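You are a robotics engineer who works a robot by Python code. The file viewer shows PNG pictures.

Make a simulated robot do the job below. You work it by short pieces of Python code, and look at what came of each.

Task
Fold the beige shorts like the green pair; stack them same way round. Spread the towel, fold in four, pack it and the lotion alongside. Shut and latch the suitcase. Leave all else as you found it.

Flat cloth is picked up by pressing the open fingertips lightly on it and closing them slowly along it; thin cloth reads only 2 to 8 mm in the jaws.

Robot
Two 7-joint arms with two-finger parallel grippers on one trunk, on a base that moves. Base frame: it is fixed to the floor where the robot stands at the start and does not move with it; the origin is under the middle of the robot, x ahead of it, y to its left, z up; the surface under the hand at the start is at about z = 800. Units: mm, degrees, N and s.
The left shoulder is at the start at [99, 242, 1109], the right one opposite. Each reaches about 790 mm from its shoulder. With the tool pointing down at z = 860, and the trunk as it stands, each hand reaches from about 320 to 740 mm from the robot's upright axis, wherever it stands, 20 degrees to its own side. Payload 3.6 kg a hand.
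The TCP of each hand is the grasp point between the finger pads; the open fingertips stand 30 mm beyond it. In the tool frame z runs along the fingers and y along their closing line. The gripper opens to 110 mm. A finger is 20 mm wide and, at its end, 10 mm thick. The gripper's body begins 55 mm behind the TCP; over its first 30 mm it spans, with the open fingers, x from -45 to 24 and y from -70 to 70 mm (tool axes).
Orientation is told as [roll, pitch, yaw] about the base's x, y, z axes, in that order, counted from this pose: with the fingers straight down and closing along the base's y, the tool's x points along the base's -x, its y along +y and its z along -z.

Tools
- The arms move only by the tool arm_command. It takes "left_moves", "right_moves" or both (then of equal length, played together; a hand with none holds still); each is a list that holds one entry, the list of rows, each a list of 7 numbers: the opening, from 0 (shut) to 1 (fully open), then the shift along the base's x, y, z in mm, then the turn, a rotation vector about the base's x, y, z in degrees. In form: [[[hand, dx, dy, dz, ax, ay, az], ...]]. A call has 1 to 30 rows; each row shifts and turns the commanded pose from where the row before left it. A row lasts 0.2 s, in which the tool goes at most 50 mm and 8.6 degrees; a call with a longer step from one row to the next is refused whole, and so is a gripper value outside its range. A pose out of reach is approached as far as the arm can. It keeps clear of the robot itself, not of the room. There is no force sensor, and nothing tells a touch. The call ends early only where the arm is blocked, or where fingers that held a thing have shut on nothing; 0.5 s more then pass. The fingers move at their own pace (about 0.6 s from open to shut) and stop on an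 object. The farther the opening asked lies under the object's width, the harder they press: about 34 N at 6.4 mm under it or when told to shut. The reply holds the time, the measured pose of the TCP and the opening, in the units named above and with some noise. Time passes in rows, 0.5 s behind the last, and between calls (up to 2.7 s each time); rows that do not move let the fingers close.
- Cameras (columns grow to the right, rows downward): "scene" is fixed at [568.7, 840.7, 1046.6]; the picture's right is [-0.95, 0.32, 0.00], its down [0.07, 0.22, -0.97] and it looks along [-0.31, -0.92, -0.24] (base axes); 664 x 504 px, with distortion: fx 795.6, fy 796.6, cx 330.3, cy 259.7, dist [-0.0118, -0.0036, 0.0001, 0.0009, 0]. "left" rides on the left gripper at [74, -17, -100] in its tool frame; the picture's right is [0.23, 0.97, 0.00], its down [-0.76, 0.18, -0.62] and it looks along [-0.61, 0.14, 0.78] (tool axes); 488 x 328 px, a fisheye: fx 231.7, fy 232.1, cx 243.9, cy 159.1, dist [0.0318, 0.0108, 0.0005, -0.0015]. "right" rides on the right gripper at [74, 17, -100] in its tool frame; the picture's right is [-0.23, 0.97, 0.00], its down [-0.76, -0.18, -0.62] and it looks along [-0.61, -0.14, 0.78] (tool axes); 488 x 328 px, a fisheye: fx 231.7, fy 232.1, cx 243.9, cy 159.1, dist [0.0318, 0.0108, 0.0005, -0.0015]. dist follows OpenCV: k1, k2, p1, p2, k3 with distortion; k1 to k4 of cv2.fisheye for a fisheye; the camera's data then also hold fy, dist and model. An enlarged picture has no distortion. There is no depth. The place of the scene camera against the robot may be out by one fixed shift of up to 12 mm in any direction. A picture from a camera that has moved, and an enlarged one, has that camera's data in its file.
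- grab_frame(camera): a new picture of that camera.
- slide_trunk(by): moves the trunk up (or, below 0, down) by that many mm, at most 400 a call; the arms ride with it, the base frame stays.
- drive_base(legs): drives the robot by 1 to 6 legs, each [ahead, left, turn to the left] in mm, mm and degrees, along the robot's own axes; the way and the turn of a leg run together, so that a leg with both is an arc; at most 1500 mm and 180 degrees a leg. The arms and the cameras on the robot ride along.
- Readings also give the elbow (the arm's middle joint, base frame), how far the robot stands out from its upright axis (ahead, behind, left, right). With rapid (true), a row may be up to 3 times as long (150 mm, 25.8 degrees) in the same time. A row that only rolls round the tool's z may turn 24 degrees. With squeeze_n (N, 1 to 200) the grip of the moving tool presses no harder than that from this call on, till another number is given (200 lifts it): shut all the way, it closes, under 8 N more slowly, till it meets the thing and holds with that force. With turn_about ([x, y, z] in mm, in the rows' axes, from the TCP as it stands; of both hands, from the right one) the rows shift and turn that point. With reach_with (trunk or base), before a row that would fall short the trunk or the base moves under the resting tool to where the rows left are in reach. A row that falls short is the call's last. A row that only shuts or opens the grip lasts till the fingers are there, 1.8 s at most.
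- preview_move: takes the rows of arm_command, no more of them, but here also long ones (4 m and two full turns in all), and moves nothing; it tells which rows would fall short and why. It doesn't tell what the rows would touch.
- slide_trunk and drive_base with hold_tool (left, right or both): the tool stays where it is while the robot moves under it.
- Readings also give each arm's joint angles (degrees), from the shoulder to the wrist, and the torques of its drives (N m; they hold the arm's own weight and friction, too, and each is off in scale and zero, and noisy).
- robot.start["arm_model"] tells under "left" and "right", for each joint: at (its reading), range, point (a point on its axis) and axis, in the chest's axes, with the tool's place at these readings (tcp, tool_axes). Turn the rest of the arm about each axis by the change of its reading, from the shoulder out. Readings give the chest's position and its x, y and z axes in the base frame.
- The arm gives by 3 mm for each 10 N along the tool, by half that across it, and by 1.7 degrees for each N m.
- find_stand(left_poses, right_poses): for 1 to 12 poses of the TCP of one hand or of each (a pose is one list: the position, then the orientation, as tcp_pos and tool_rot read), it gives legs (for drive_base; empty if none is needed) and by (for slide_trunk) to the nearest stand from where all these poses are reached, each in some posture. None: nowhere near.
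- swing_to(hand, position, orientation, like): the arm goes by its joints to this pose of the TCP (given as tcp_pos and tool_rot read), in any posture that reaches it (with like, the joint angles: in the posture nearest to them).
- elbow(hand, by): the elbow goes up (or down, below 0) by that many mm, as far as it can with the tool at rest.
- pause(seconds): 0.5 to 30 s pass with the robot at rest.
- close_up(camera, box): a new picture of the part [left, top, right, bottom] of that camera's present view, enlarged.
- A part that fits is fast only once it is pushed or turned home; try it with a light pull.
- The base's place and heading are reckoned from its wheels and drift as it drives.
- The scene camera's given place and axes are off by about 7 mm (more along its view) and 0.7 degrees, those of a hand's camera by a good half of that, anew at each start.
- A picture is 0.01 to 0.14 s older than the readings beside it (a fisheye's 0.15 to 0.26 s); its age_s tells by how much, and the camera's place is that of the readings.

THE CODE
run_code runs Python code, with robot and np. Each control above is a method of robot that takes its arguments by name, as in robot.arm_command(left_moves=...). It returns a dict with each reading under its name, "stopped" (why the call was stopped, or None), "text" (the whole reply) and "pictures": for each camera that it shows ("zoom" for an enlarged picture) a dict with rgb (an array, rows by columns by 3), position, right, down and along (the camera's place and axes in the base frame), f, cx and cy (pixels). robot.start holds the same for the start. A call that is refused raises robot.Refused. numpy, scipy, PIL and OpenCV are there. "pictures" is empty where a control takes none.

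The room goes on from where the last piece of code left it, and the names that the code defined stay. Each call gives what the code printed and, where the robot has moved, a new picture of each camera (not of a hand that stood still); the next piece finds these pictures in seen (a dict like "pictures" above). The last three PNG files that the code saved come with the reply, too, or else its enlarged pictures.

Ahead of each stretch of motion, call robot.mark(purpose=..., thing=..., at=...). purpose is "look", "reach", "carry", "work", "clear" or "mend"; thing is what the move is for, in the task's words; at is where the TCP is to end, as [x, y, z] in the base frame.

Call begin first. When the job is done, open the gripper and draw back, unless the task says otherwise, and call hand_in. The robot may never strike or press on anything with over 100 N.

Request:
begin()

```text
The code runs in /workdir/runs/start0.
t: 0.0
left_tcp_pos: [318.5, 350.5, 956.7]
left_tool_rot: [-0.3, 0.3, -0.1]
left_opening: 110.1
left_joint angles: [28.5, 103.6, -12.2, 142.7, 131.5, -98.4, 78.5]
left_joint torques: [2.5, 7.4, 6.73, -1.46, 0.33, 0.11, 0.09]
left_elbow: [108.0, 545.9, 1182.0]
right_tcp_pos: [410.1, 53.5, 1011.2]
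right_tool_rot: [0.2, -0.2, -0.4]
right_opening: 110.1
right_joint angles: [123.8, 4.3, -94.5, 98.3, -101.3, 101.5, -118.9]
right_joint torques: [15.77, 2.27, 6.83, -1.08, 0.04, -0.2, -0.03]
right_elbow: [391.8, -236.1, 1220.0]
trunk travel left (down, up): [-227.0, 536.0]
robot x, y, heading: [4.5, -0.9, -0.3]
stands out: [480.0, 280.0, 620.0, 300.0]
chest position: [79.9, 0.1, 1113.7]
chest axes: [[0.9752, 0.0, -0.2213], [0.0, 1.0, -0.0002], [0.2213, 0.0002, 0.9752]]
at 0 s; pictures: scene, right, left
```

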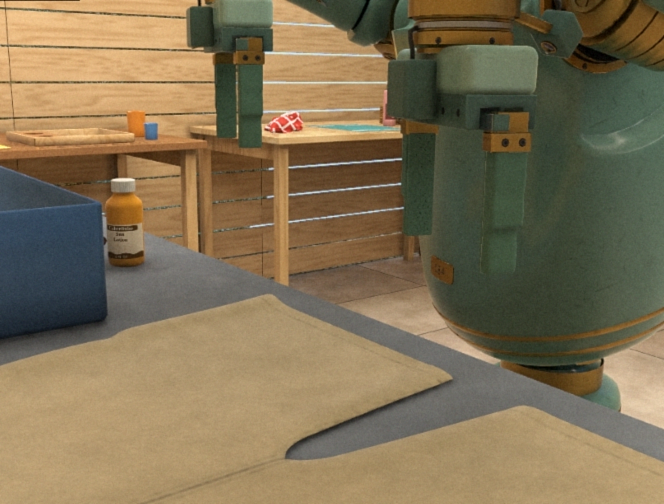

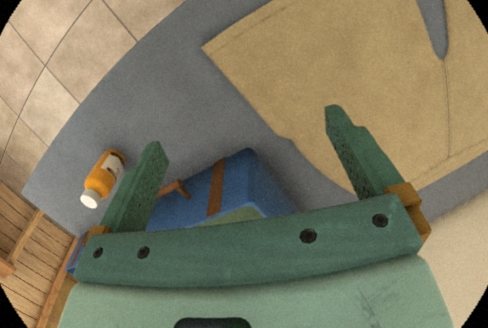

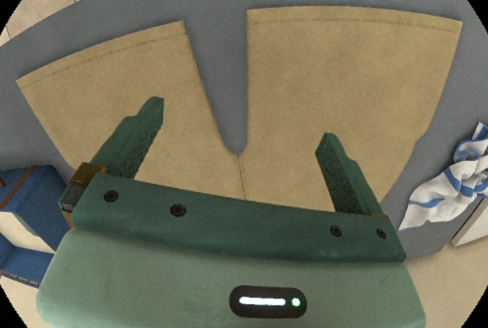

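```python
import json
print(robot.start.keys())
for k,v in robot.start['pictures'].items():
    print(k,{a:(b if a!='rgb' else b.shape) for a,b in v.items()})
print(robot.start['arm_model'])
print([m for m in dir(robot) if not m.startswith('_')])
import os; print(os.getcwd(), os.listdir('.'))
```

```text
dict_keys(['stopped', 'text', 't', 'left_tcp_pos', 'left_tool_rot', 'left_opening', 'left_joint angles', 'left_joint torques', 'left_elbow', 'right_tcp_pos', 'right_tool_rot', 'right_opening', 'right_joint angles', 'right_joint torques', 'right_elbow', 'trunk travel left (down, up)', 'robot x, y, heading', 'stands out', 'chest position', 'chest axes', 'pictures', 'arm_model'])
scene {'position': array([ 568.7,  840.7, 1046.6]), 'right': array([-0.9486,  0.3164,  0.    ]), 'down': array([ 0.075 ,  0.2249, -0.9715]), 'along': array([-0.3074, -0.9216, -0.2371]), 'f': 795.6, 'cx': 330.3, 'cy': 259.7, 'fy': 796.6, 'dist': array([-0.0118, -0.0036,  0.0001,  0.0009,  0.    ]), 'model': 'radial', 'age_s': 0.051, 'rgb': (504, 664, 3)}
right {'position': array([ 336.5,   70.2, 1110.9]), 'right': array([0.2342, 0.9722, 0.0059]), 'down': array([ 0.7583, -0.1864,  0.6248]), 'along': array([ 0.6085, -0.1418, -0.7808]), 'f': 231.7, 'cx': 243.9, 'cy': 159.1, 'fy': 232.1, 'dist': array([ 0.0318,  0.0108,  0.0005, -0.0015]), 'model': 'fisheye', 'age_s': 0.197, 'rgb': (328, 488, 3)}
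left {'position': array([ 245.3,  333.7, 1057.8]), 'right': array([-0.2236,  0.9747, -0.0024]), 'down': array([0.7653, 0.1771, 0.6188]), 'along': array([ 0.6036,  0.1364, -0.7856]), 'f': 231.7, 'cx': 243.9, 'cy': 159.1, 'fy': 232.1, 'dist': array([ 0.0318,  0.0108,  0.0005, -0.0015]), 'model': 'fisheye', 'age_s': 0.165, 'rgb': (328, 488, 3)}
{'left': {'at': [28.46, 103.64, -12.23, 142.66, 131.52, -98.38, 78.45], 'range': [[-66.0, 170.0], [-23.0, 147.0], [-147.0, 147.0], [2.0, 144.0], [-164.0, 164.0], [-164.0, 164.0], [-172.0, 172.0]], 'point': [[19.4, 173.4, 0.2], [19.4, 241.5, 0.2], [8.8, 332.4, 19.6], [12.2, 546.1, 73.3], [94.1, 496.1, 84.3], [225.3, 350.7, 85.8], [237.3, 350.4, 32.1]], 'axis': [[0.0, -1.0, -0.0002], [0.8789, -0.0001, 0.4769], [0.1125, -0.9718, -0.2075], [0.2667, 0.2307, -0.9358], [-0.67, 0.7423, -0.008], [-0.9374, -0.169, 0.3046], [-0.2172, 0.0043, 0.9761]], 'slides': [False, False, False, False, False, False, False], 'tcp': [266.6, 349.9, -99.6], 'tool_axes': [[-0.9761, 0.0026, -0.2172], [0.0034, 1.0, -0.0036], [0.2172, -0.0043, -0.9761]]}, 'right': {'at': [123.76, 4.34, -94.48, 98.31, -101.3, 101.48, -118.94], 'range': [[-66.0, 170.0], [-23.0, 147.0], [-147.0, 147.0], [2.0, 144.0], [-164.0, 164.0], [-164.0, 164.0], [-172.0, 172.0]], 'point': [[19.4, -173.9, 0.1], [19.4, -241.9, 0.1], [97.0, -249.0, 52.0], [281.0, -236.6, 172.5], [304.0, -142.9, 178.9], [301.1, 51.9, 158.8], [313.5, 52.1, 105.2]], 'axis': [[0.0, -1.0, -0.0002], [0.5562, 0.0002, -0.8311], [0.8287, -0.0757, 0.5546], [-0.5496, 0.0776, 0.8318], [-0.0149, 0.9946, -0.1026], [-0.6235, 0.4259, -0.6557], [0.2253, 0.0042, -0.9743]], 'slides': [False, False, False, False, False, False, False], 'tcp': [343.9, 52.7, -26.3], 'tool_axes': [[-0.9743, 0.0062, -0.2253], [0.0051, 1.0, 0.0055], [0.2253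, 0.0042, -0.9743]]}}
['Refused', 'start']
/workdir/runs/start0 ['now.json', '.link', '.new', '.mark', '.shown', 'printed.txt', 'pics']
at 0 s; pictures: none, as the robot has not moved
```

```python
import cv2, numpy as np
from PIL import Image, ImageDraw
from scipy.spatial.transform import Rotation as Rot
np.set_printoptions(precision=1,suppress=True)
def proj(c,P):
    P=np.asarray(P,float); d=P-c['position']
    x=d@c['right']; y=d@c['down']; z=d@c['along']
    model=c.get('model'); dist=c.get('dist'); f=c['f']; fy=c.get('fy',f)
    if model=='fisheye':
        r=np.hypot(x,y); th=np.arctan2(r,z); k=dist
        td=th*(1+k[0]*th**2+k[1]*th**4+k[2]*th**6+k[3]*th**8)
        s=td/np.maximum(r,1e-9); u=x*s; v=y*s; ok=th<1.5
    else:
        zz=np.where(z>1e-6,z,1e-6); u=x/zz; v=y/zz; ok=z>1
        if dist is not None and model=='radial':
            k1,k2,p1,p2,k3=dist; r2=np.minimum(u*u+v*v,2); s=1+k1*r2+k2*r2**2+k3*r2**3
            u,v=u*s+2*p1*u*v+p2*(r2+2*u*u), v*s+p1*(r2+2*v*v)+2*p2*u*v
    U=np.where(ok,f*u+c['cx'],-1e4); V=np.where(ok,fy*v+c['cy'],-1e4)
    return np.stack([U,V],-1)
def ray(c,u,v):
    f=c['f']; fy=c.get('fy',f); a=(u-c['cx'])/f; b=(v-c['cy'])/fy
    model=c.get('model'); k=c.get('dist')
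    if model=='fisheye':
        td=np.hypot(a,b); th=td
        for i in range(30): th=td/(1+k[0]*th**2+k[1]*th**4+k[2]*th**6+k[3]*th**8)
        d=np.array([a/max(td,1e-9)*np.sin(th),b/max(td,1e-9)*np.sin(th),np.cos(th)])
    else:
        x,y=a,b
        if model=='radial' and k is not None:
            k1,k2,p1,p2,k3=k
            for i in range(20):
                r2=x*x+y*y; s=1+k1*r2+k2*r2**2
                x=(a-2*p1*x*y-p2*(r2+2*x*x))/s; y=(b-p1*(r2+2*y*y)-2*p2*x*y)/s
        d=np.array([x,y,1.]); d/=np.linalg.norm(d)
    return d[0]*c['right']+d[1]*c['down']+d[2]*c['along']
def onz(c,u,v,z=800):
    d=ray(c,u,v); return c['position']+d*(z-c['position'][2])/d[2]
def tri(*obs):
    A=np.zeros((3,3)); b=np.zeros(3); R=[]
    for c,u,v in obs:
        d=ray(c,u,v); M=np.eye(3)-np.outer(d,d); A+=M; b+=M@c['position']; R.append((M,c['position']))
    p=np.linalg.solve(A,b)
    return p,[round(float(np.linalg.norm(M@(p-o))),1) for M,o in R]
def topview(c,xr=(150,1000),yr=(-600,1000),z=800,s=0.8,grid=100,name=None):
    # image: up=+x, left=+y
    xs=np.arange(xr[1],xr[0],-1/s); ys=np.arange(yr[1],yr[0],-1/s)
    X,Y=np.meshgrid(xs,ys,indexing='ij'); P=np.stack([X,Y,np.full_like(X,z)],-1)
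    uv=proj(c,P).astype(np.float32)
    im=cv2.remap(np.ascontiguousarray(c['rgb']),uv[...,0],uv[...,1],cv2.INTER_CUBIC)
    I=Image.fromarray(im); D=ImageDraw.Draw(I,'RGBA')
    if grid:
        for x in range(int(np.ceil(xr[0]/grid))*grid,int(xr[1]),grid):
            r=(xr[1]-x)*s; D.line([(0,r),(I.width,r)],fill=(255,255,255,70)); D.text((2,r),str(x),fill=(255,255,0,255))
        for y in range(int(np.ceil(yr[0]/grid))*grid,int(yr[1]),grid):
            r=(yr[1]-y)*s; D.line([(r,0),(r,I.height)],fill=(255,255,255,70)); D.text((r+1,2),str(y),fill=(255,255,0,255))
    if name: I.save(name)
    return I
def big(c,name,k=2.5,box=None):
    I=Image.fromarray(c['rgb'])
    if box: I=I.crop(box)
    I.resize((int(I.width*k),int(I.height*k)),Image.LANCZOS).save(name)
S0=robot.start['pictures']
topview(S0['left'],name='a.png'); topview(S0['right'],name='b.png'); topview(S0['scene'],name='c.png')
```

```text
at 0 s; pictures: a.png, b.png, c.png
```

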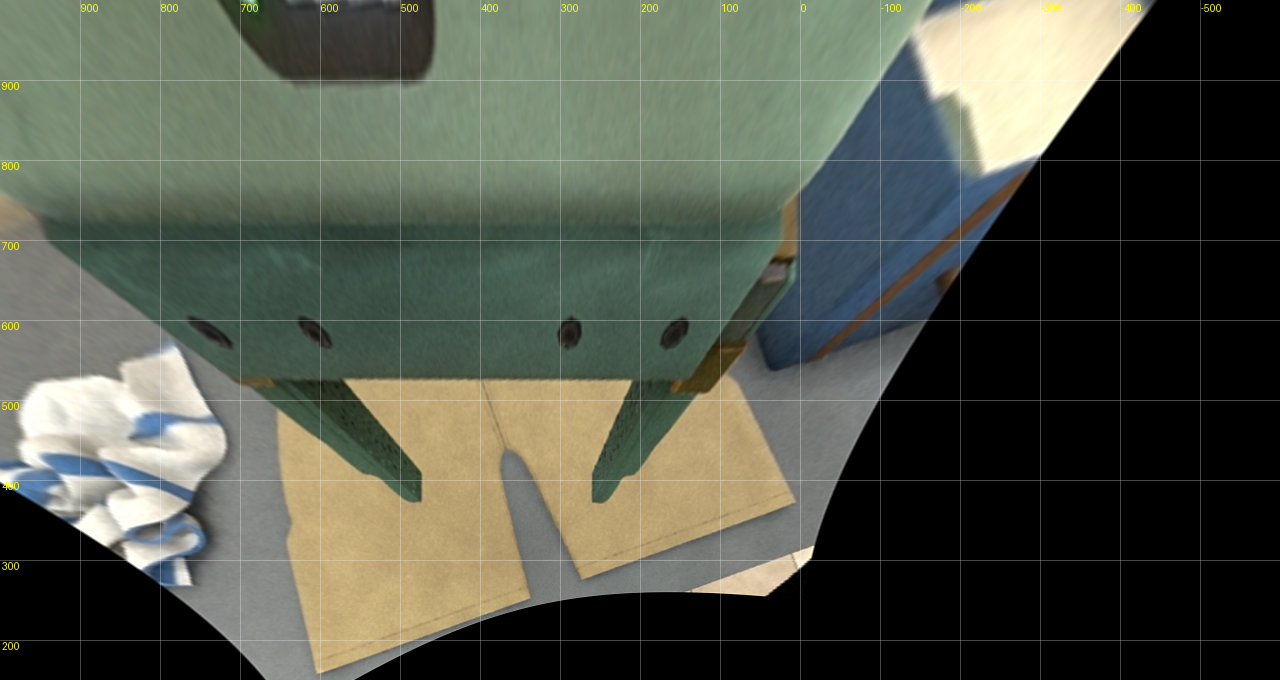

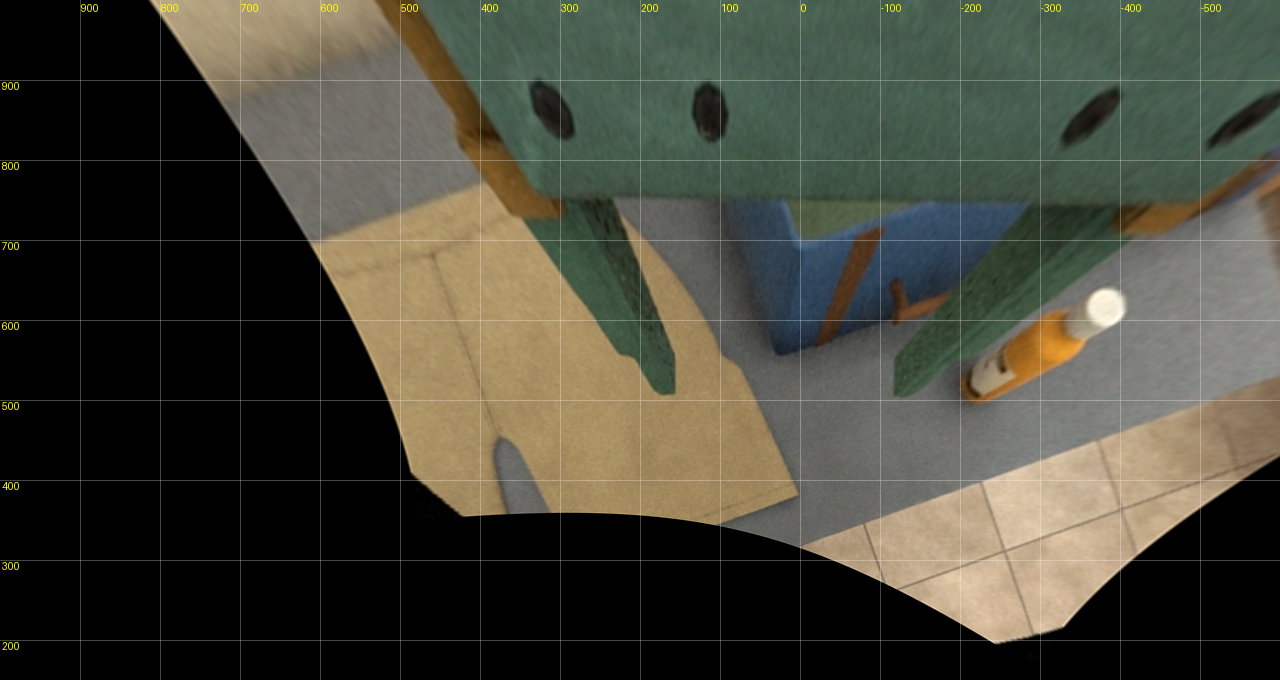

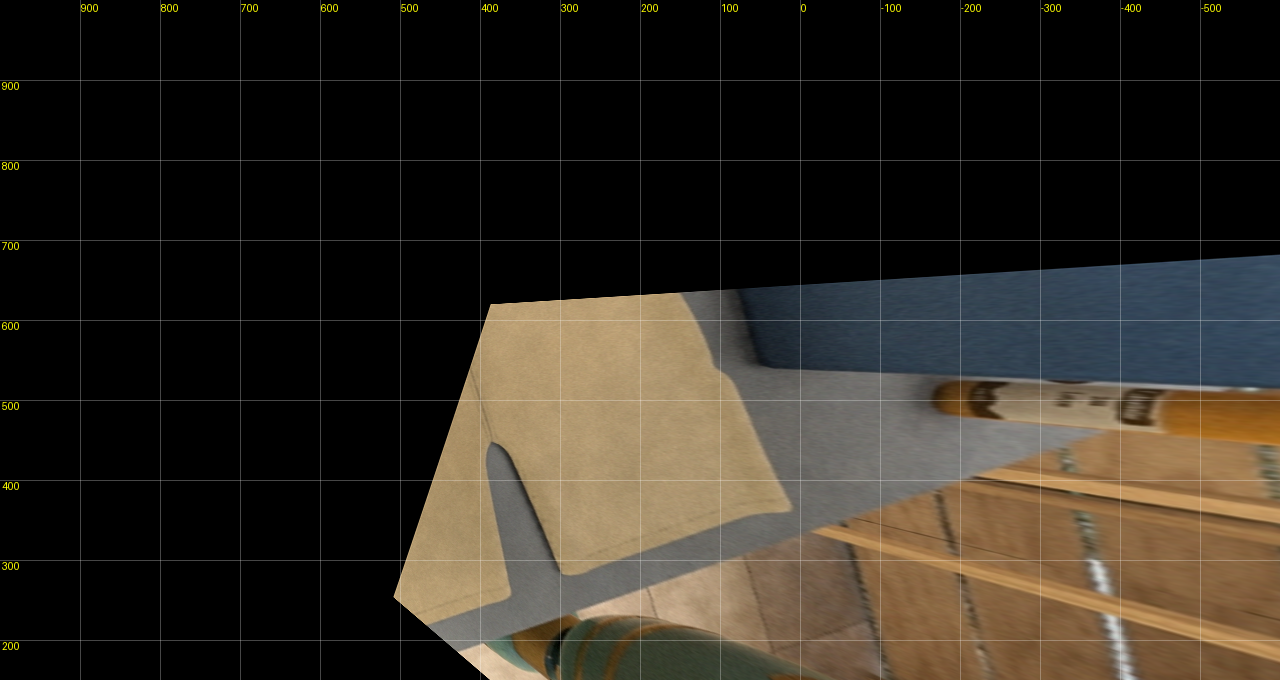

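```python
r=robot.close_up(camera='left',box=[368,90,488,270]); z1=r['pictures']['zoom']; Image.fromarray(z1['rgb']).save('a.png'); print({a:(b if a!='rgb' else b.shape) for a,b in z1.items()})
r=robot.close_up(camera='left',box=[0,140,120,300]); z2=r['pictures']['zoom']; Image.fromarray(z2['rgb']).save('b.png')
r=robot.close_up(camera='right',box=[50,120,320,290]); z3=r['pictures']['zoom']; Image.fromarray(z3['rgb']).save('c.png')
print(r['text'])
```

```text
{'position': array([ 245.3,  333.7, 1057.8]), 'right': array([-0.2,  1. , -0. ]), 'down': array([0.8, 0.2, 0.6]), 'along': array([ 0.6,  0.1, -0.8]), 'f': 381.0, 'cx': -208.9, 'cy': 179.0, 'age_s': 0.165, 'rgb': (488, 488, 3)}
1.32 times; it has an f, cx and cy of its own
at 0 s; pictures: a.png, b.png, c.png
```

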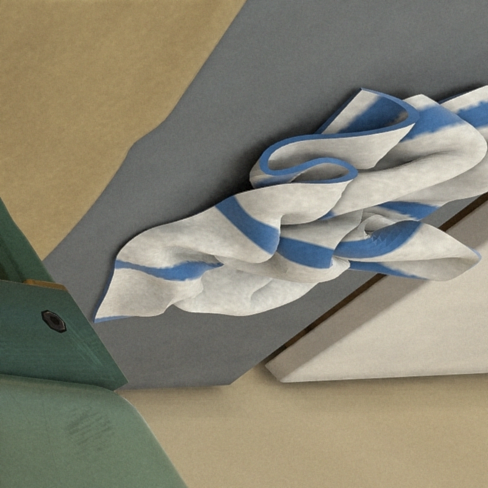

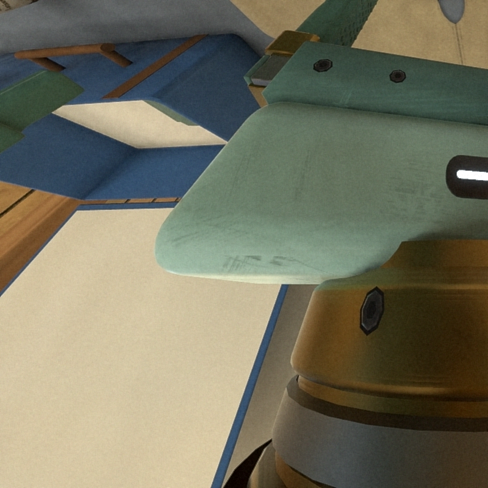

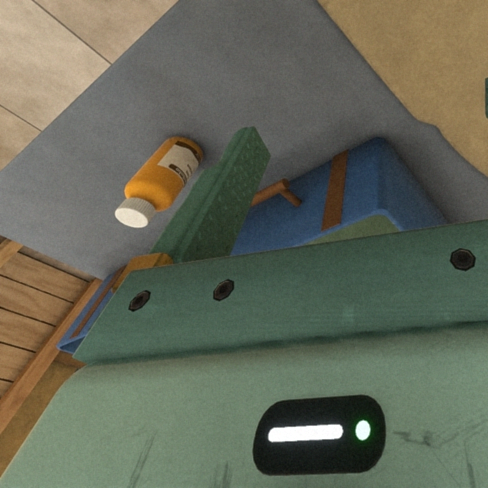

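```python
R0=np.diag([-1.,1,-1])
def RM(rpy): return Rot.from_euler('xyz',rpy,degrees=True).as_matrix()@R0
def RPY(R): return Rot.from_matrix(R@R0.T).as_euler('xyz',degrees=True)
TH=19.3
def TW(u,v,z=None):
    c,s=np.cos(np.radians(TH)),np.sin(np.radians(TH))
    return np.array([c*u-s*v,s*u+c*v]+([] if z is None else [z]))
def WT(p):
    c,s=np.cos(np.radians(TH)),np.sin(np.radians(TH)); p=np.asarray(p,float)
    return np.array([c*p[0]+s*p[1],-s*p[0]+c*p[1]]+list(p[2:]))
def TR(yaw=0,pitch=0,roll=0):
    # orientation in the table frame
    return RM([roll,pitch,yaw+TH])
ST={'last':robot.start}
CMD={}
def sync(h=None):
    r=ST['last']
    for k in ([h] if h else ['left','right']):
        g=CMD.get(k,{}).get('g',1.0)
        CMD[k]={'p':np.array(r[k+'_tcp_pos'],float),'R':RM(r[k+'_tool_rot']),'g':g}
sync()
def show(r=None):
    r=r or ST['last']
    print('t',r['t'],'stopped',r['stopped'],'base',r.get('robot x, y, heading'),'trunk',r.get('trunk travel left (down, up)'))
    for k in ['left','right']:
        if k+'_tcp_pos' not in r: continue
        e=np.array(r[k+'_tool_rot'],float); e[2]-=TH
        print(' ',k,'uvz',WT(r[k+'_tcp_pos']),'rpy(table)',e,'open',r[k+'_opening'],'cmd',WT(CMD[k]['p']),'q',np.array(r[k+'_joint angles']).round(0),'elb',WT(r[k+'_elbow']))
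def mkrows(h,poses):
    p,R=CMD[h]['p'],CMD[h]['R']; rows=[]
    for (p2,R2,g) in poses:
        rv=Rot.from_matrix(R2@R.T).as_rotvec(degrees=True)
        rows.append([float(g)]+[float(x) for x in (p2-p)]+[float(x) for x in rv]); p,R=p2,R2
    return rows
def seg(a,b,n,ease=False):
    out=[]; rv=Rot.from_matrix(b[1]@a[1].T).as_rotvec()
    for i in range(1,n+1):
        t=i/n
        if ease: t=0.5*t+0.5*(0.5-0.5*np.cos(np.pi*t))
        out.append((a[0]+(b[0]-a[0])*t,Rot.from_rotvec(rv*t).as_matrix()@a[1],a[2]+(b[2]-a[2])*t))
    return out
def cur(h): return (CMD[h]['p'].copy(),CMD[h]['R'].copy(),CMD[h]['g'])
def need(a,b,v=45,w=8):
    return max(1,int(np.ceil(max(np.linalg.norm(b[0]-a[0])/v,np.degrees(Rot.from_matrix(b[1]@a[1].T).magnitude())/w)-1e-6)))
def plan(L=None,Rr=None,v=45,w=8,start=None):
    # L, Rr: equal-length lists of (p,R,g[,v]) waypoints
    out={}; W={'left':L,'right':Rr}; W={k:x for k,x in W.items() if x}
    a={k:(start[k] if start else cur(k)) for k in W}
    for k in W: out[k]=[]
    for i in range(len(next(iter(W.values())))):
        n=max(need(a[k],W[k][i],W[k][i][3] if len(W[k][i])>3 else v,w) for k in W)
        for k in W:
            out[k]+=seg(a[k],W[k][i],n); a[k]=W[k][i][:3]
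    return out
def pv(P):
    n=len(next(iter(P.values())))
    if n>30:
        idx=np.unique(np.round(np.linspace(0,n-1,30)).astype(int)); P={k:[x[i] for i in idx] for k,x in P.items()}
    r=robot.preview_move(**{k+'_moves':[mkrows(k,x)] for k,x in P.items()}); print(n,'rows:',r['text']); return r
def go(P,quiet=False,**kw):
    n=len(next(iter(P.values())))
    for i in range(0,n,30):
        Q={k:x[i:i+30] for k,x in P.items()}
        r=robot.arm_command(**{k+'_moves':[mkrows(k,x)] for k,x in Q.items()},**kw); ST['last']=r
        for k,x in Q.items(): CMD[k]={'p':x[-1][0].copy(),'R':x[-1][1].copy(),'g':x[-1][2]}
        if r['stopped']:
            print('STOPPED',r['text']); sync(); break
    if not quiet: show(r)
    return r
def tv(c,ur=(200,1100),vr=(-800,1000),z=800,s=0.7,grid=100,name=None):
    us=np.arange(ur[1],ur[0],-1/s); vs=np.arange(vr[1],vr[0],-1/s)
    U,V=np.meshgrid(us,vs,indexing='ij'); XY=TW(U,V); P=np.stack([XY[0],XY[1],np.full_like(U,z)],-1)
    uv=proj(c,P).astype(np.float32)
    im=cv2.remap(np.ascontiguousarray(c['rgb']),uv[...,0],uv[...,1],cv2.INTER_CUBIC)
    I=Image.fromarray(im); D=ImageDraw.Draw(I,'RGBA')
    if grid:
        for x in range(int(np.ceil(ur[0]/grid))*grid,int(ur[1]),grid):
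            r=(ur[1]-x)*s; D.line([(0,r),(I.width,r)],fill=(255,255,255,60)); D.text((2,r),str(x),fill=(255,255,0,255))
        for y in range(int(np.ceil(vr[0]/grid))*grid,int(vr[1]),grid):
            r=(vr[1]-y)*s; D.line([(r,0),(r,I.height)],fill=(255,255,255,60)); D.text((r+1,2),str(y),fill=(255,255,0,255))
    if name: I.save(name)
    return I
show()
tv(S0['left'],ur=(200,1100),vr=(-500,1200),name='a.png'); tv(S0['right'],name='b.png'); tv(z1,ur=(200,1100),vr=(200,1400),name='c.png')
P=plan([(TW(500,250,1200),TR(0,-5),1)],[(TW(540,-290,1200),TR(0,-5),1)])
pv(P)
```

```text
t 0.0 stopped None base [4.5, -0.9, -0.3] trunk [-227.0, 536.0]
  left uvz [416.4 225.5 956.7] rpy(table) [ -0.3   0.3 -19.4] open 110.1 cmd [416.4 225.5 956.7] q [ 28. 104. -12. 143. 132. -98.  78.] elb [ 282.4  479.5 1182. ]
  right uvz [ 404.7  -85.1 1011.2] rpy(table) [  0.2  -0.2 -19.7] open 110.1 cmd [ 404.7  -85.1 1011.2] q [ 124.    4.  -94.   98. -101.  102. -119.] elb [ 291.7 -352.3 1220. ]
7 rows: left hand would fall short: row 6, 7 (row 6: joint 5 at its end (1 is at the shoulder); short by 24.0 mm and 2.0 degrees; another posture of the arm reaches the last pose; with reach_with the robot looks for a place from which the rows are in reach)
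right hand would fall short: row 5, 6, 7 (row 5: joint 7 at its end (1 is at the shoulder); short by 9.0 mm and 2.0 degrees; another posture of the arm reaches the last pose; with reach_with the robot looks for a place from which the rows are in reach)
at 0 s; pictures: scene, a.png, b.png, c.png
```

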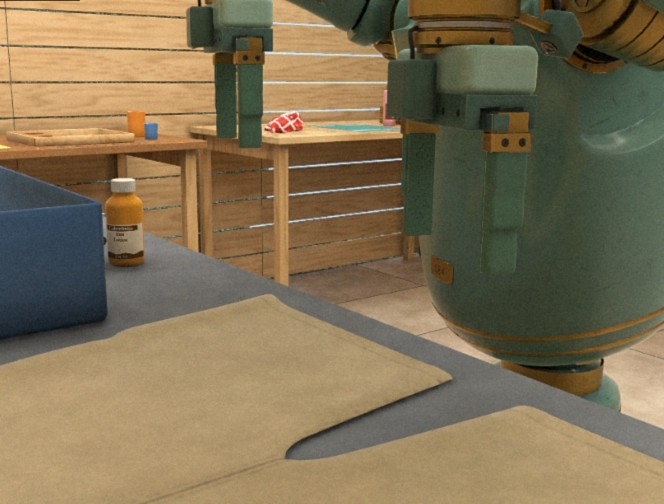

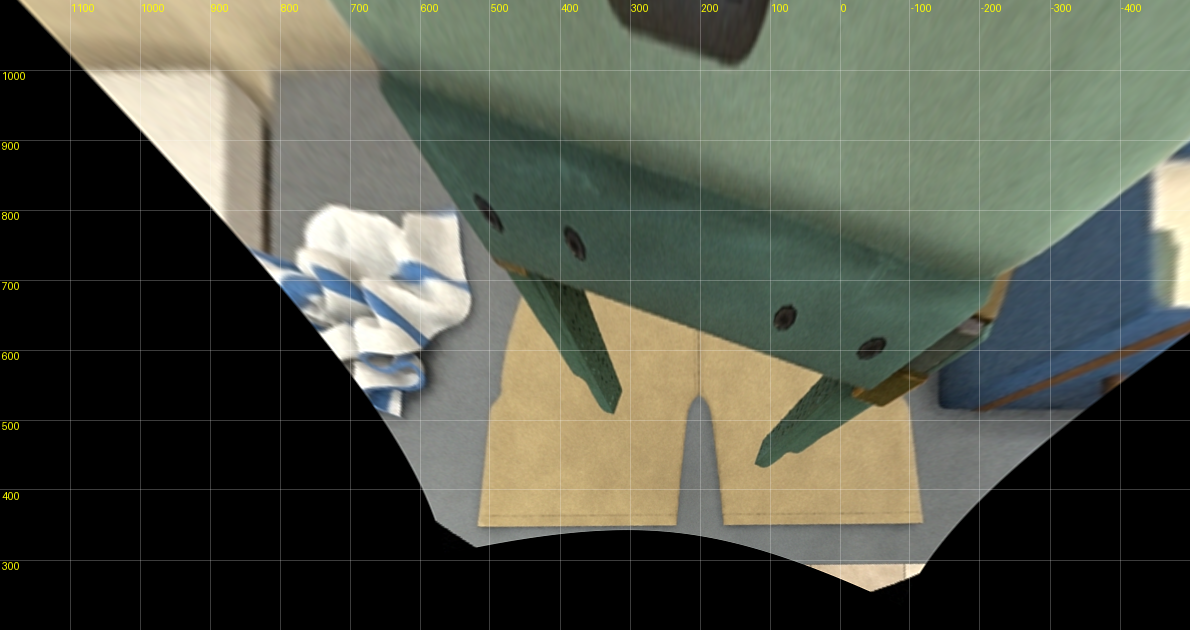

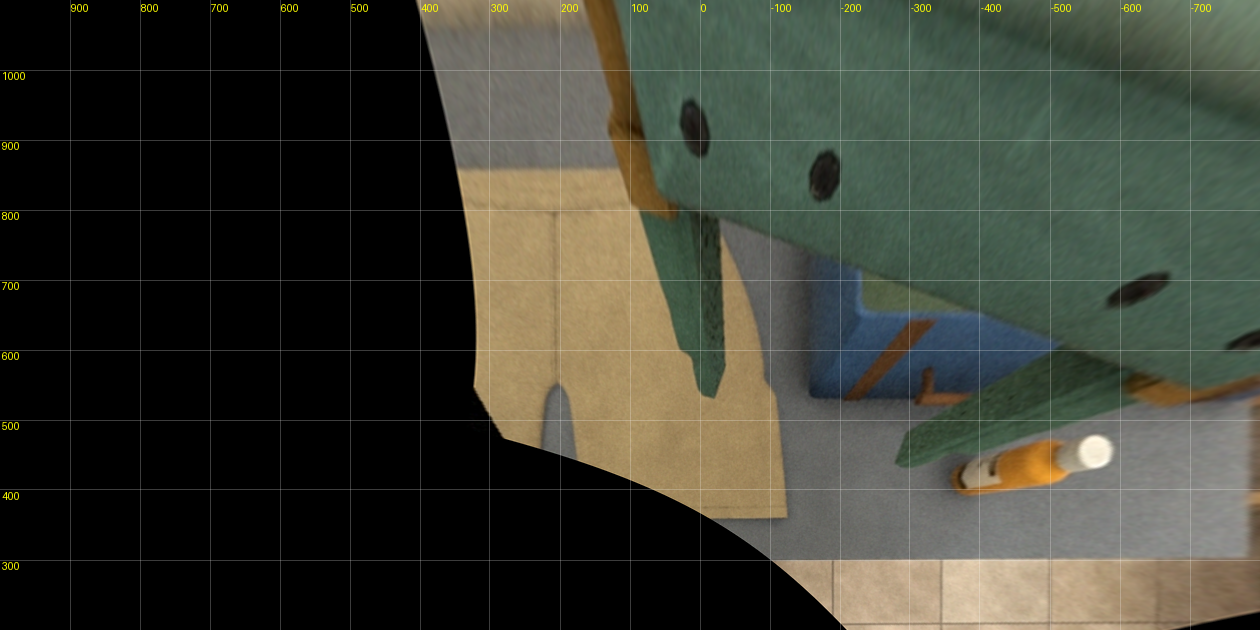

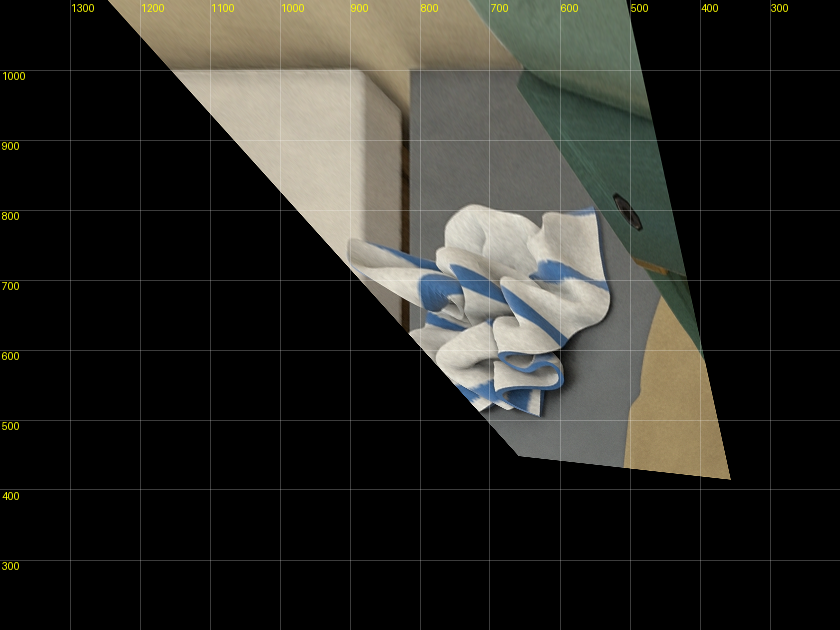

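```python
from scipy.optimize import least_squares
AM=robot.start['arm_model']
def rod(a,t):
    K=np.array([[0,-a[2],a[1]],[a[2],0,-a[0]],[-a[1],a[0],0]]); return np.eye(3)+np.sin(t)*K+(1-np.cos(t))*K@K
AX={h:np.array(AM[h]['axis'])/np.linalg.norm(AM[h]['axis'],axis=1)[:,None] for h in AM}
PT={h:np.array(AM[h]['point']) for h in AM}
LIM=np.array(AM['left']['range'])
def chest(r=None):
    r=r or ST['last']; return np.array(r['chest position'],float),np.array(r['chest axes'],float).T
def fk(h,q,ch=None,full=False):
    cp,cR=ch or chest(); R=cR.copy(); t=cp.copy(); pts=[]; axs=[]
    for i in range(7):
        pts.append(R@PT[h][i]+t); axs.append(R@AX[h][i])
        Ri=rod(AX[h][i],np.radians(q[i]-AM[h]['at'][i])); t=t+R@(PT[h][i]-Ri@PT[h][i]); R=R@Ri
    p=R@np.array(AM[h]['tcp'])+t; Rt=R@np.array(AM[h]['tool_axes']).T
    return (p,Rt,np.array(pts),np.array(axs)) if full else (p,Rt)
def ik(h,p,R,q0,ch=None,it=60,center=0.0):
    q=np.array(q0,float); mid=LIM.mean(1); rng=(LIM[:,1]-LIM[:,0])/2
    for i in range(it):
        pp,RR,pts,axs=fk(h,q,ch,True)
        e=np.r_[p-pp,200*Rot.from_matrix(R@RR.T).as_rotvec()]
        J=np.vstack([np.cross(axs,pp-pts).T,200*axs.T])
        if np.linalg.norm(e)<0.3 and (center==0 or i>25): break
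        free=np.ones(7,bool)
        for _ in range(3):
            Jf=J*free; Ji=Jf.T@np.linalg.inv(Jf@Jf.T+25*np.eye(6)); dq=Ji@e
            if center and i<25: dq+=(np.eye(7)-Ji@Jf)@(-center*((q-mid)/rng)**5*free)
            dq=np.degrees(dq); m=np.abs(dq).max(); dq*=min(1,15/max(m,1e-9))
            bad=((q+dq<LIM[:,0])|(q+dq>LIM[:,1]))&free&((q<=LIM[:,0]+1e-6)|(q>=LIM[:,1]-1e-6))
            if not bad.any(): break
            free&=~bad
        q=np.clip(q+dq,LIM[:,0],LIM[:,1])
    pp,RR,pts,axs=fk(h,q,ch,True)
    return q,np.linalg.norm(np.r_[p-pp,200*Rot.from_matrix(R@RR.T).as_rotvec()]),pts[3]
for h in AM:
    p,R=fk(h,robot.start[h+'_joint angles']); print(h,p,RPY(R))
    print(fk(h,np.zeros(7),(np.zeros(3),np.eye(3)),True))
rs=np.random.RandomState(0)
def allik(h,p,R,ch=None,n=30):
    S=[]
    for i in range(n):
        q,e,el=ik(h,p,R,rs.uniform(LIM[:,0],LIM[:,1]),ch,center=0.3,it=80)
        if e<1 and not any(np.abs(q-s[0]).max()<25 for s in S): S.append((q,el))
    return S
for h,y in (('left',200),('right',-200)):
    for x,z in ((550,830),(500,1100)):
        print(h,x,z)
        for q,el in allik(h,np.array([x,y,z]),RM([0,0,0])): print('   ',q,el)
```

```text
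left [317.9 349.8 957.7] [-0.3  0.2 -0.2]
(array([  19.7,  241.9, -789.6]), array([[-1., -0.,  0.],
       [ 0.,  1.,  0.],
       [-0.,  0., -1.]]), array([[  19.4,  173.4,    0.2],
       [  19.4,  241.5,    0.2],
       [  19.4,  241.5,  -93.3],
       [  48.7,  241.6, -311.8],
       [  19.6,  241.7, -403.8],
       [  19.6,  241.7, -599.7],
       [  19.7,  241.8, -654.7]]), array([[ 0. , -1. , -0. ],
       [ 1. , -0. ,  0. ],
       [-0. , -0. ,  1. ],
       [-0. , -1. , -0. ],
       [-0. , -0. ,  1. ],
       [-0. , -0.9,  0.5],
       [-0. , -0. ,  1. ]]))
right [ 409.4   52.9 1012. ] [ 0.2 -0.3 -0.4]
(array([  19.8, -241.7, -789.9]), array([[-1.,  0.,  0.],
       [ 0.,  1.,  0.],
       [-0.,  0., -1.]]), array([[  19.4, -173.9,    0.1],
       [  19.4, -241.9,    0.1],
       [  19.4, -241.9,  -93.5],
       [  48.7, -241.9, -311.9],
       [  19.6, -241.8, -404.1],
       [  19.7, -241.8, -600. ],
       [  19.8, -241.7, -655. ]]), array([[ 0. , -1. , -0. ],
       [-1. ,  0. , -0. ],
       [ 0. ,  0. , -1. ],
       [-0. , -1. , -0. ],
       [ 0. ,  0. , -1. ],
       [ 0. , -0.9, -0.5],
       [ 0. ,  0. , -1. ]]))
left 550 830
    [ 101.4   37.3 -104.4   91.1 -117.6   89.1 -152. ] [ 364.   408.1 1096.1]
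    [  69.7   33.   -57.4   91.2  108.  -127.9   92.8] [337.8 391.1 972.6]
left 500 1100
    [ 136.8   39.8 -103.6   96.9 -103.1  117.9 -164.4] [ 316.4  419.6 1248. ]
    [ -35.4  142.3   65.3   96.9  157.1 -109.1   87. ] [ 303.   411.5 1275.9]
    [ -28.3  145.6   54.7   96.9  -83.2  101.  -163.4] [ 289.6  398.1 1302.7]
    [ 133.1   40.4  -98.5   96.9  156.4 -122.2   98.8] [ 322.3  421.8 1235.3]
right 550 830
    [ 55.   19.2 -30.4  91.2 144.2 164.  139. ] [ 318.7 -330.3  904.5]
    [  85.1   37.9  -80.7   91.2  110.4 -107.6   86.7] [ 351.8 -410.6 1034. ]
    [ 106.8   35.8 -112.4   91.2 -110.8   82.9 -149.7] [ 367.6 -402.6 1117.5]
right 500 1100
    [ 132.9   40.4  -98.2   96.9  156.4 -122.3   99. ] [ 322.5 -422.  1234.8]
    [ 138.3   39.5 -105.7   96.9 -101.2  116.1 -164. ] [ 313.8 -418.6 1253.5]
    [ -32.9  143.3   61.6   96.9  157.8 -106.2   84.3] [ 298.2 -407.6 1285.4]
at 0 s; pictures: none, as the robot has not moved
```

```python
for u,v,z,yaw,pit in ((540,-270,1150,-19,-10),(540,-270,1150,-10,-10),(560,-260,1120,-15,-8)):
    p=TW(u,v,z); R=TR(yaw,pit)
    print(ik('right',p,R,robot.start['right_joint angles']))
    pv(plan(None,[(p,R,1)]))
```

```text
(array([ 136.6,   10.9, -105.4,   61.7, -101.4,  112.7, -169.1]), np.float64(0.00903254738769926), array([ 361.9, -273. , 1276.8]))
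6 rows: every row is in reach
(array([ 136.8,   14.3, -104. ,   64.8, -100.6,  108.8, -172. ]), np.float64(19.93024089366406), array([ 359. , -291.6, 1277. ]))
6 rows: right hand would fall short: row 6 (row 6: joint 7 at its end (1 is at the shoulder); short by 17.0 mm and 1.0 degrees; another posture of the arm reaches the last pose; with reach_with the robot looks for a place from which the rows are in reach)
(array([ 134.7,    7. , -110.3,   57. ,  -95. ,  107.2, -172. ]), np.float64(4.559772290369033), array([ 369.8, -252.9, 1266.4]))
6 rows: every row is in reach
at 0 s; pictures: scene
```

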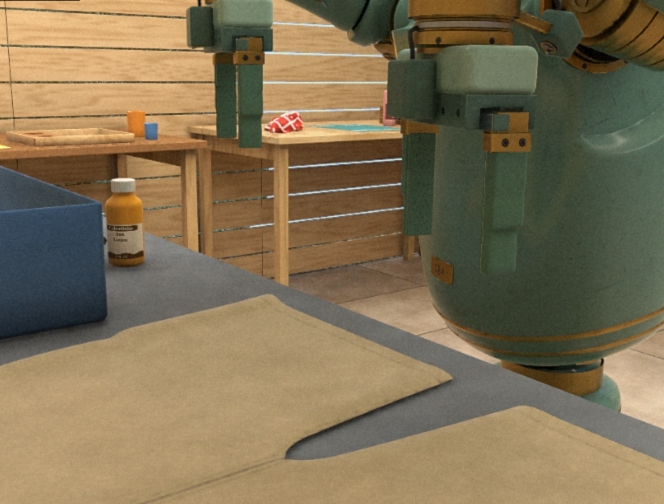

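```python
p=TW(560,-270,1130); R=TR(-19,-10)
robot.mark(purpose='look',thing='green pair in the suitcase',at=p.tolist())
r=go(plan(None,[(p,R,1)]))
c1=r['pictures']['right']
tv(c1,z=820,name='a.png',ur=(300,1100),vr=(-800,600),s=0.9)
```

```text
t 1.7 stopped None base [4.5, -0.9, -0.3] trunk [-227.0, 536.0]
  left uvz [416.5 225.1 956.8] rpy(table) [ -0.3   0.3 -19.5] open 110.1 cmd [416.4 225.5 956.7] q [ 28. 104. -12. 143. 132. -98.  79.] elb [ 283.5  479.4 1181.9]
  right uvz [ 559.7 -270.4 1130.6] rpy(table) [  0.2  -9.9 -18.9] open 110.1 cmd [ 560. -270. 1130.] q [ 134.    8. -107.   57. -101.  110. -170.] elb [ 264.7 -367.2 1264.1]
Traceback (most recent call last):
  File "code7", line 5, in <module>
    c1=r['pictures']['right']
       ~~~~~~~~~~~~~^^^^^^^^^
KeyError: 'right'
at 2 s; pictures: scene, right
```

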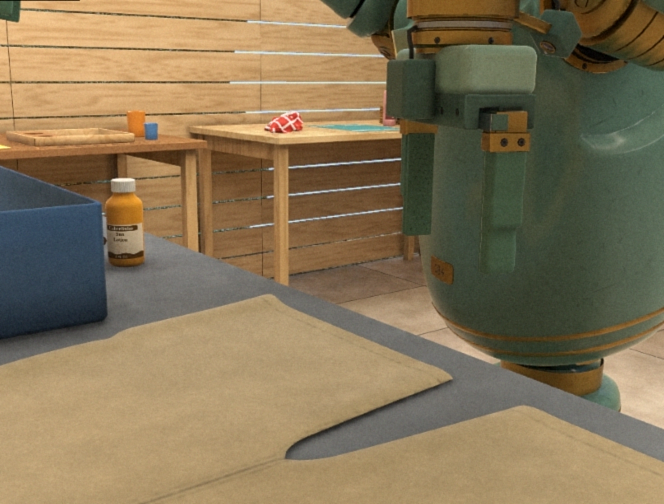

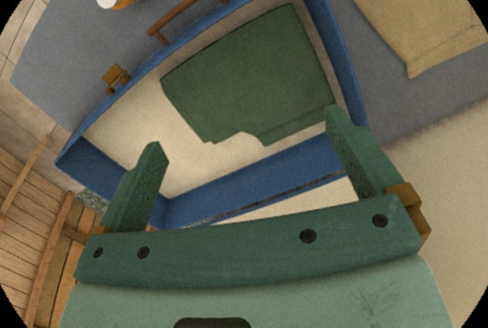

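```python
def zoom(cam,box,name=None,k=2):
    z=robot.close_up(camera=cam,box=list(box))['pictures']['zoom']
    if name: big(z,name,k)
    return z
def grab(cam): return robot.grab_frame(camera=cam)['pictures'][cam]
c1=seen['right']
g1=zoom('right',[150,0,345,160],'a.png')
tv(g1,z=820,name='b.png',ur=(480,900),vr=(-600,-100),s=2,grid=50)
tv(c1,z=800,name='c.png',ur=(300,1100),vr=(-900,500),s=0.9)
```

```text
at 2 s; pictures: a.png, b.png, c.png
```

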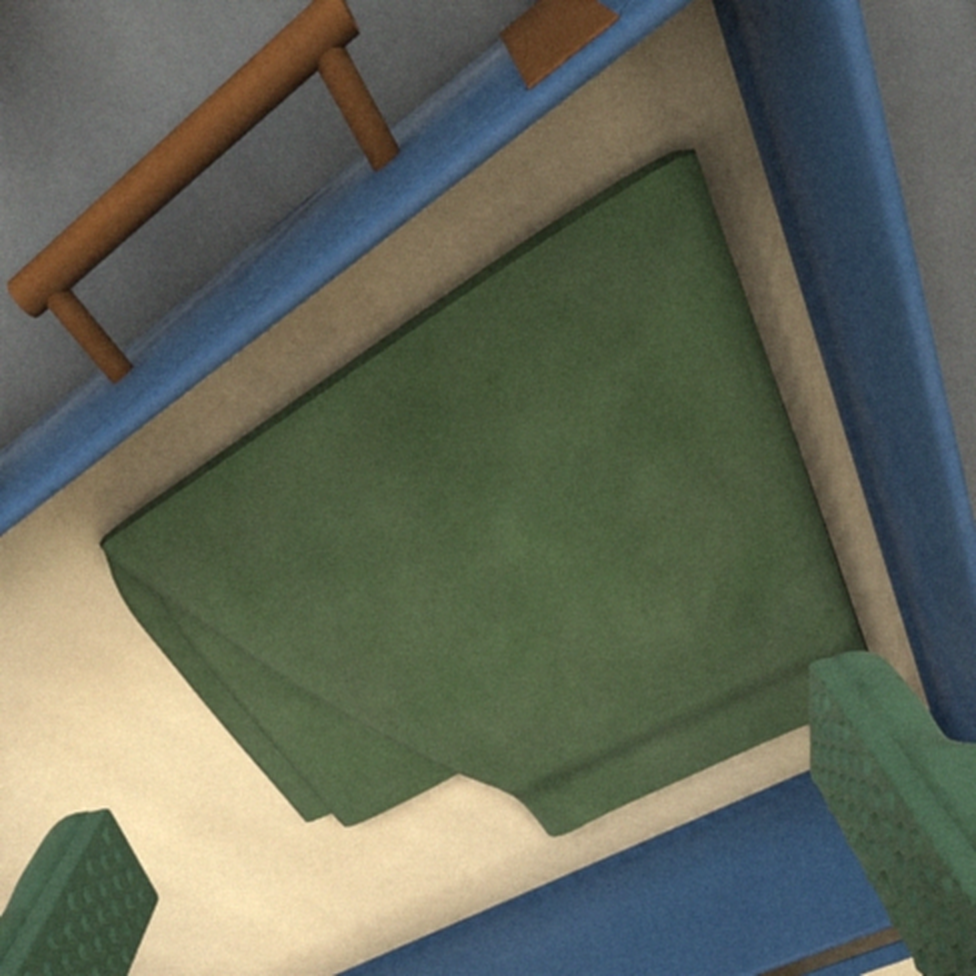

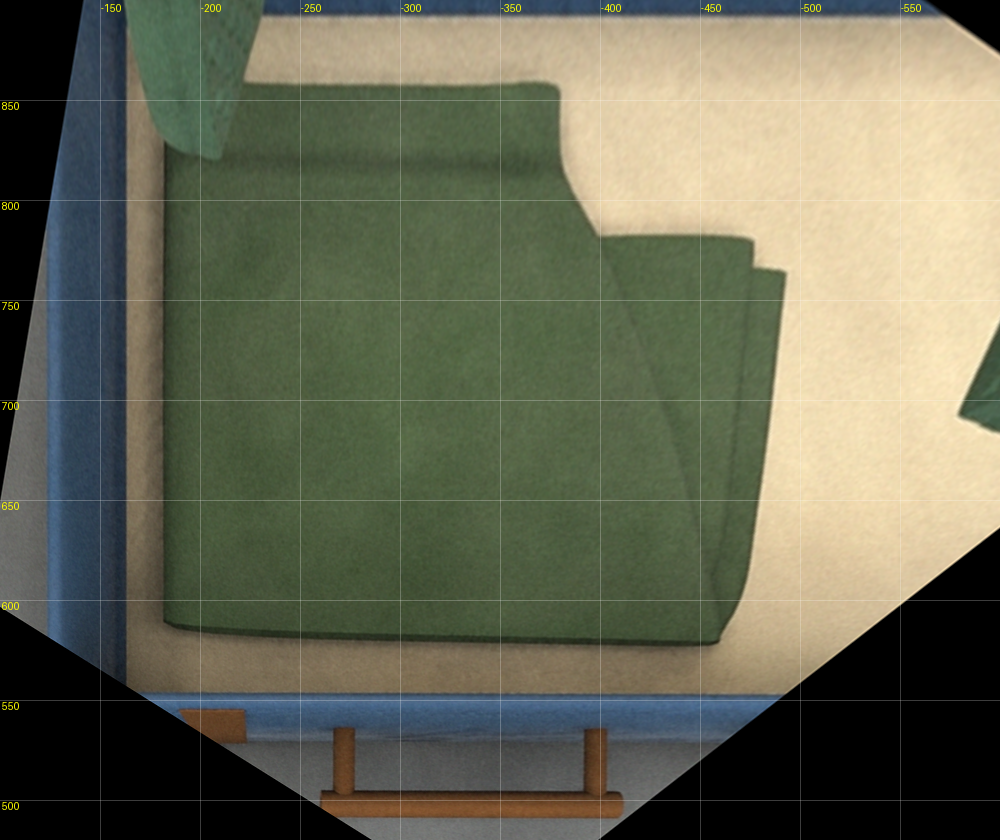

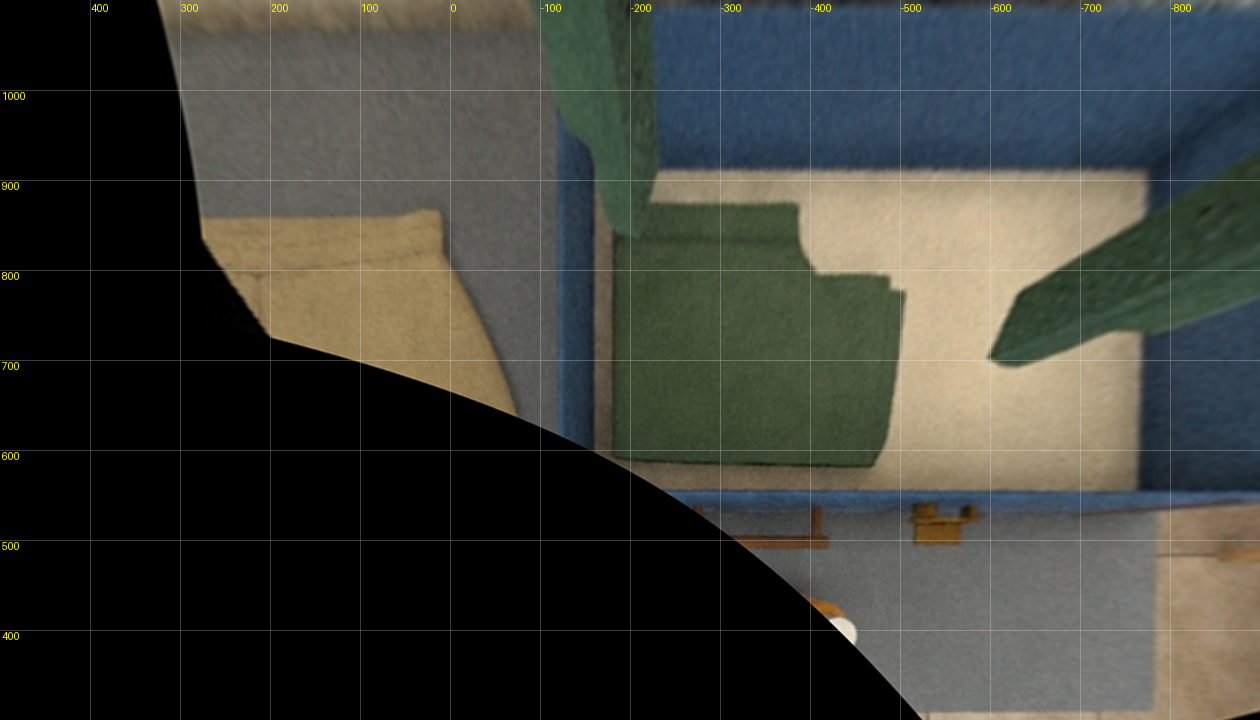

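```python
g2=zoom('right',[88,50,143,105],'a.png')
g3=zoom('right',[170,90,290,170],'b.png')
g4=zoom('scene',[0,140,170,345],'c.png',1.5)
```

```text
at 2 s; pictures: a.png, b.png, c.png
```

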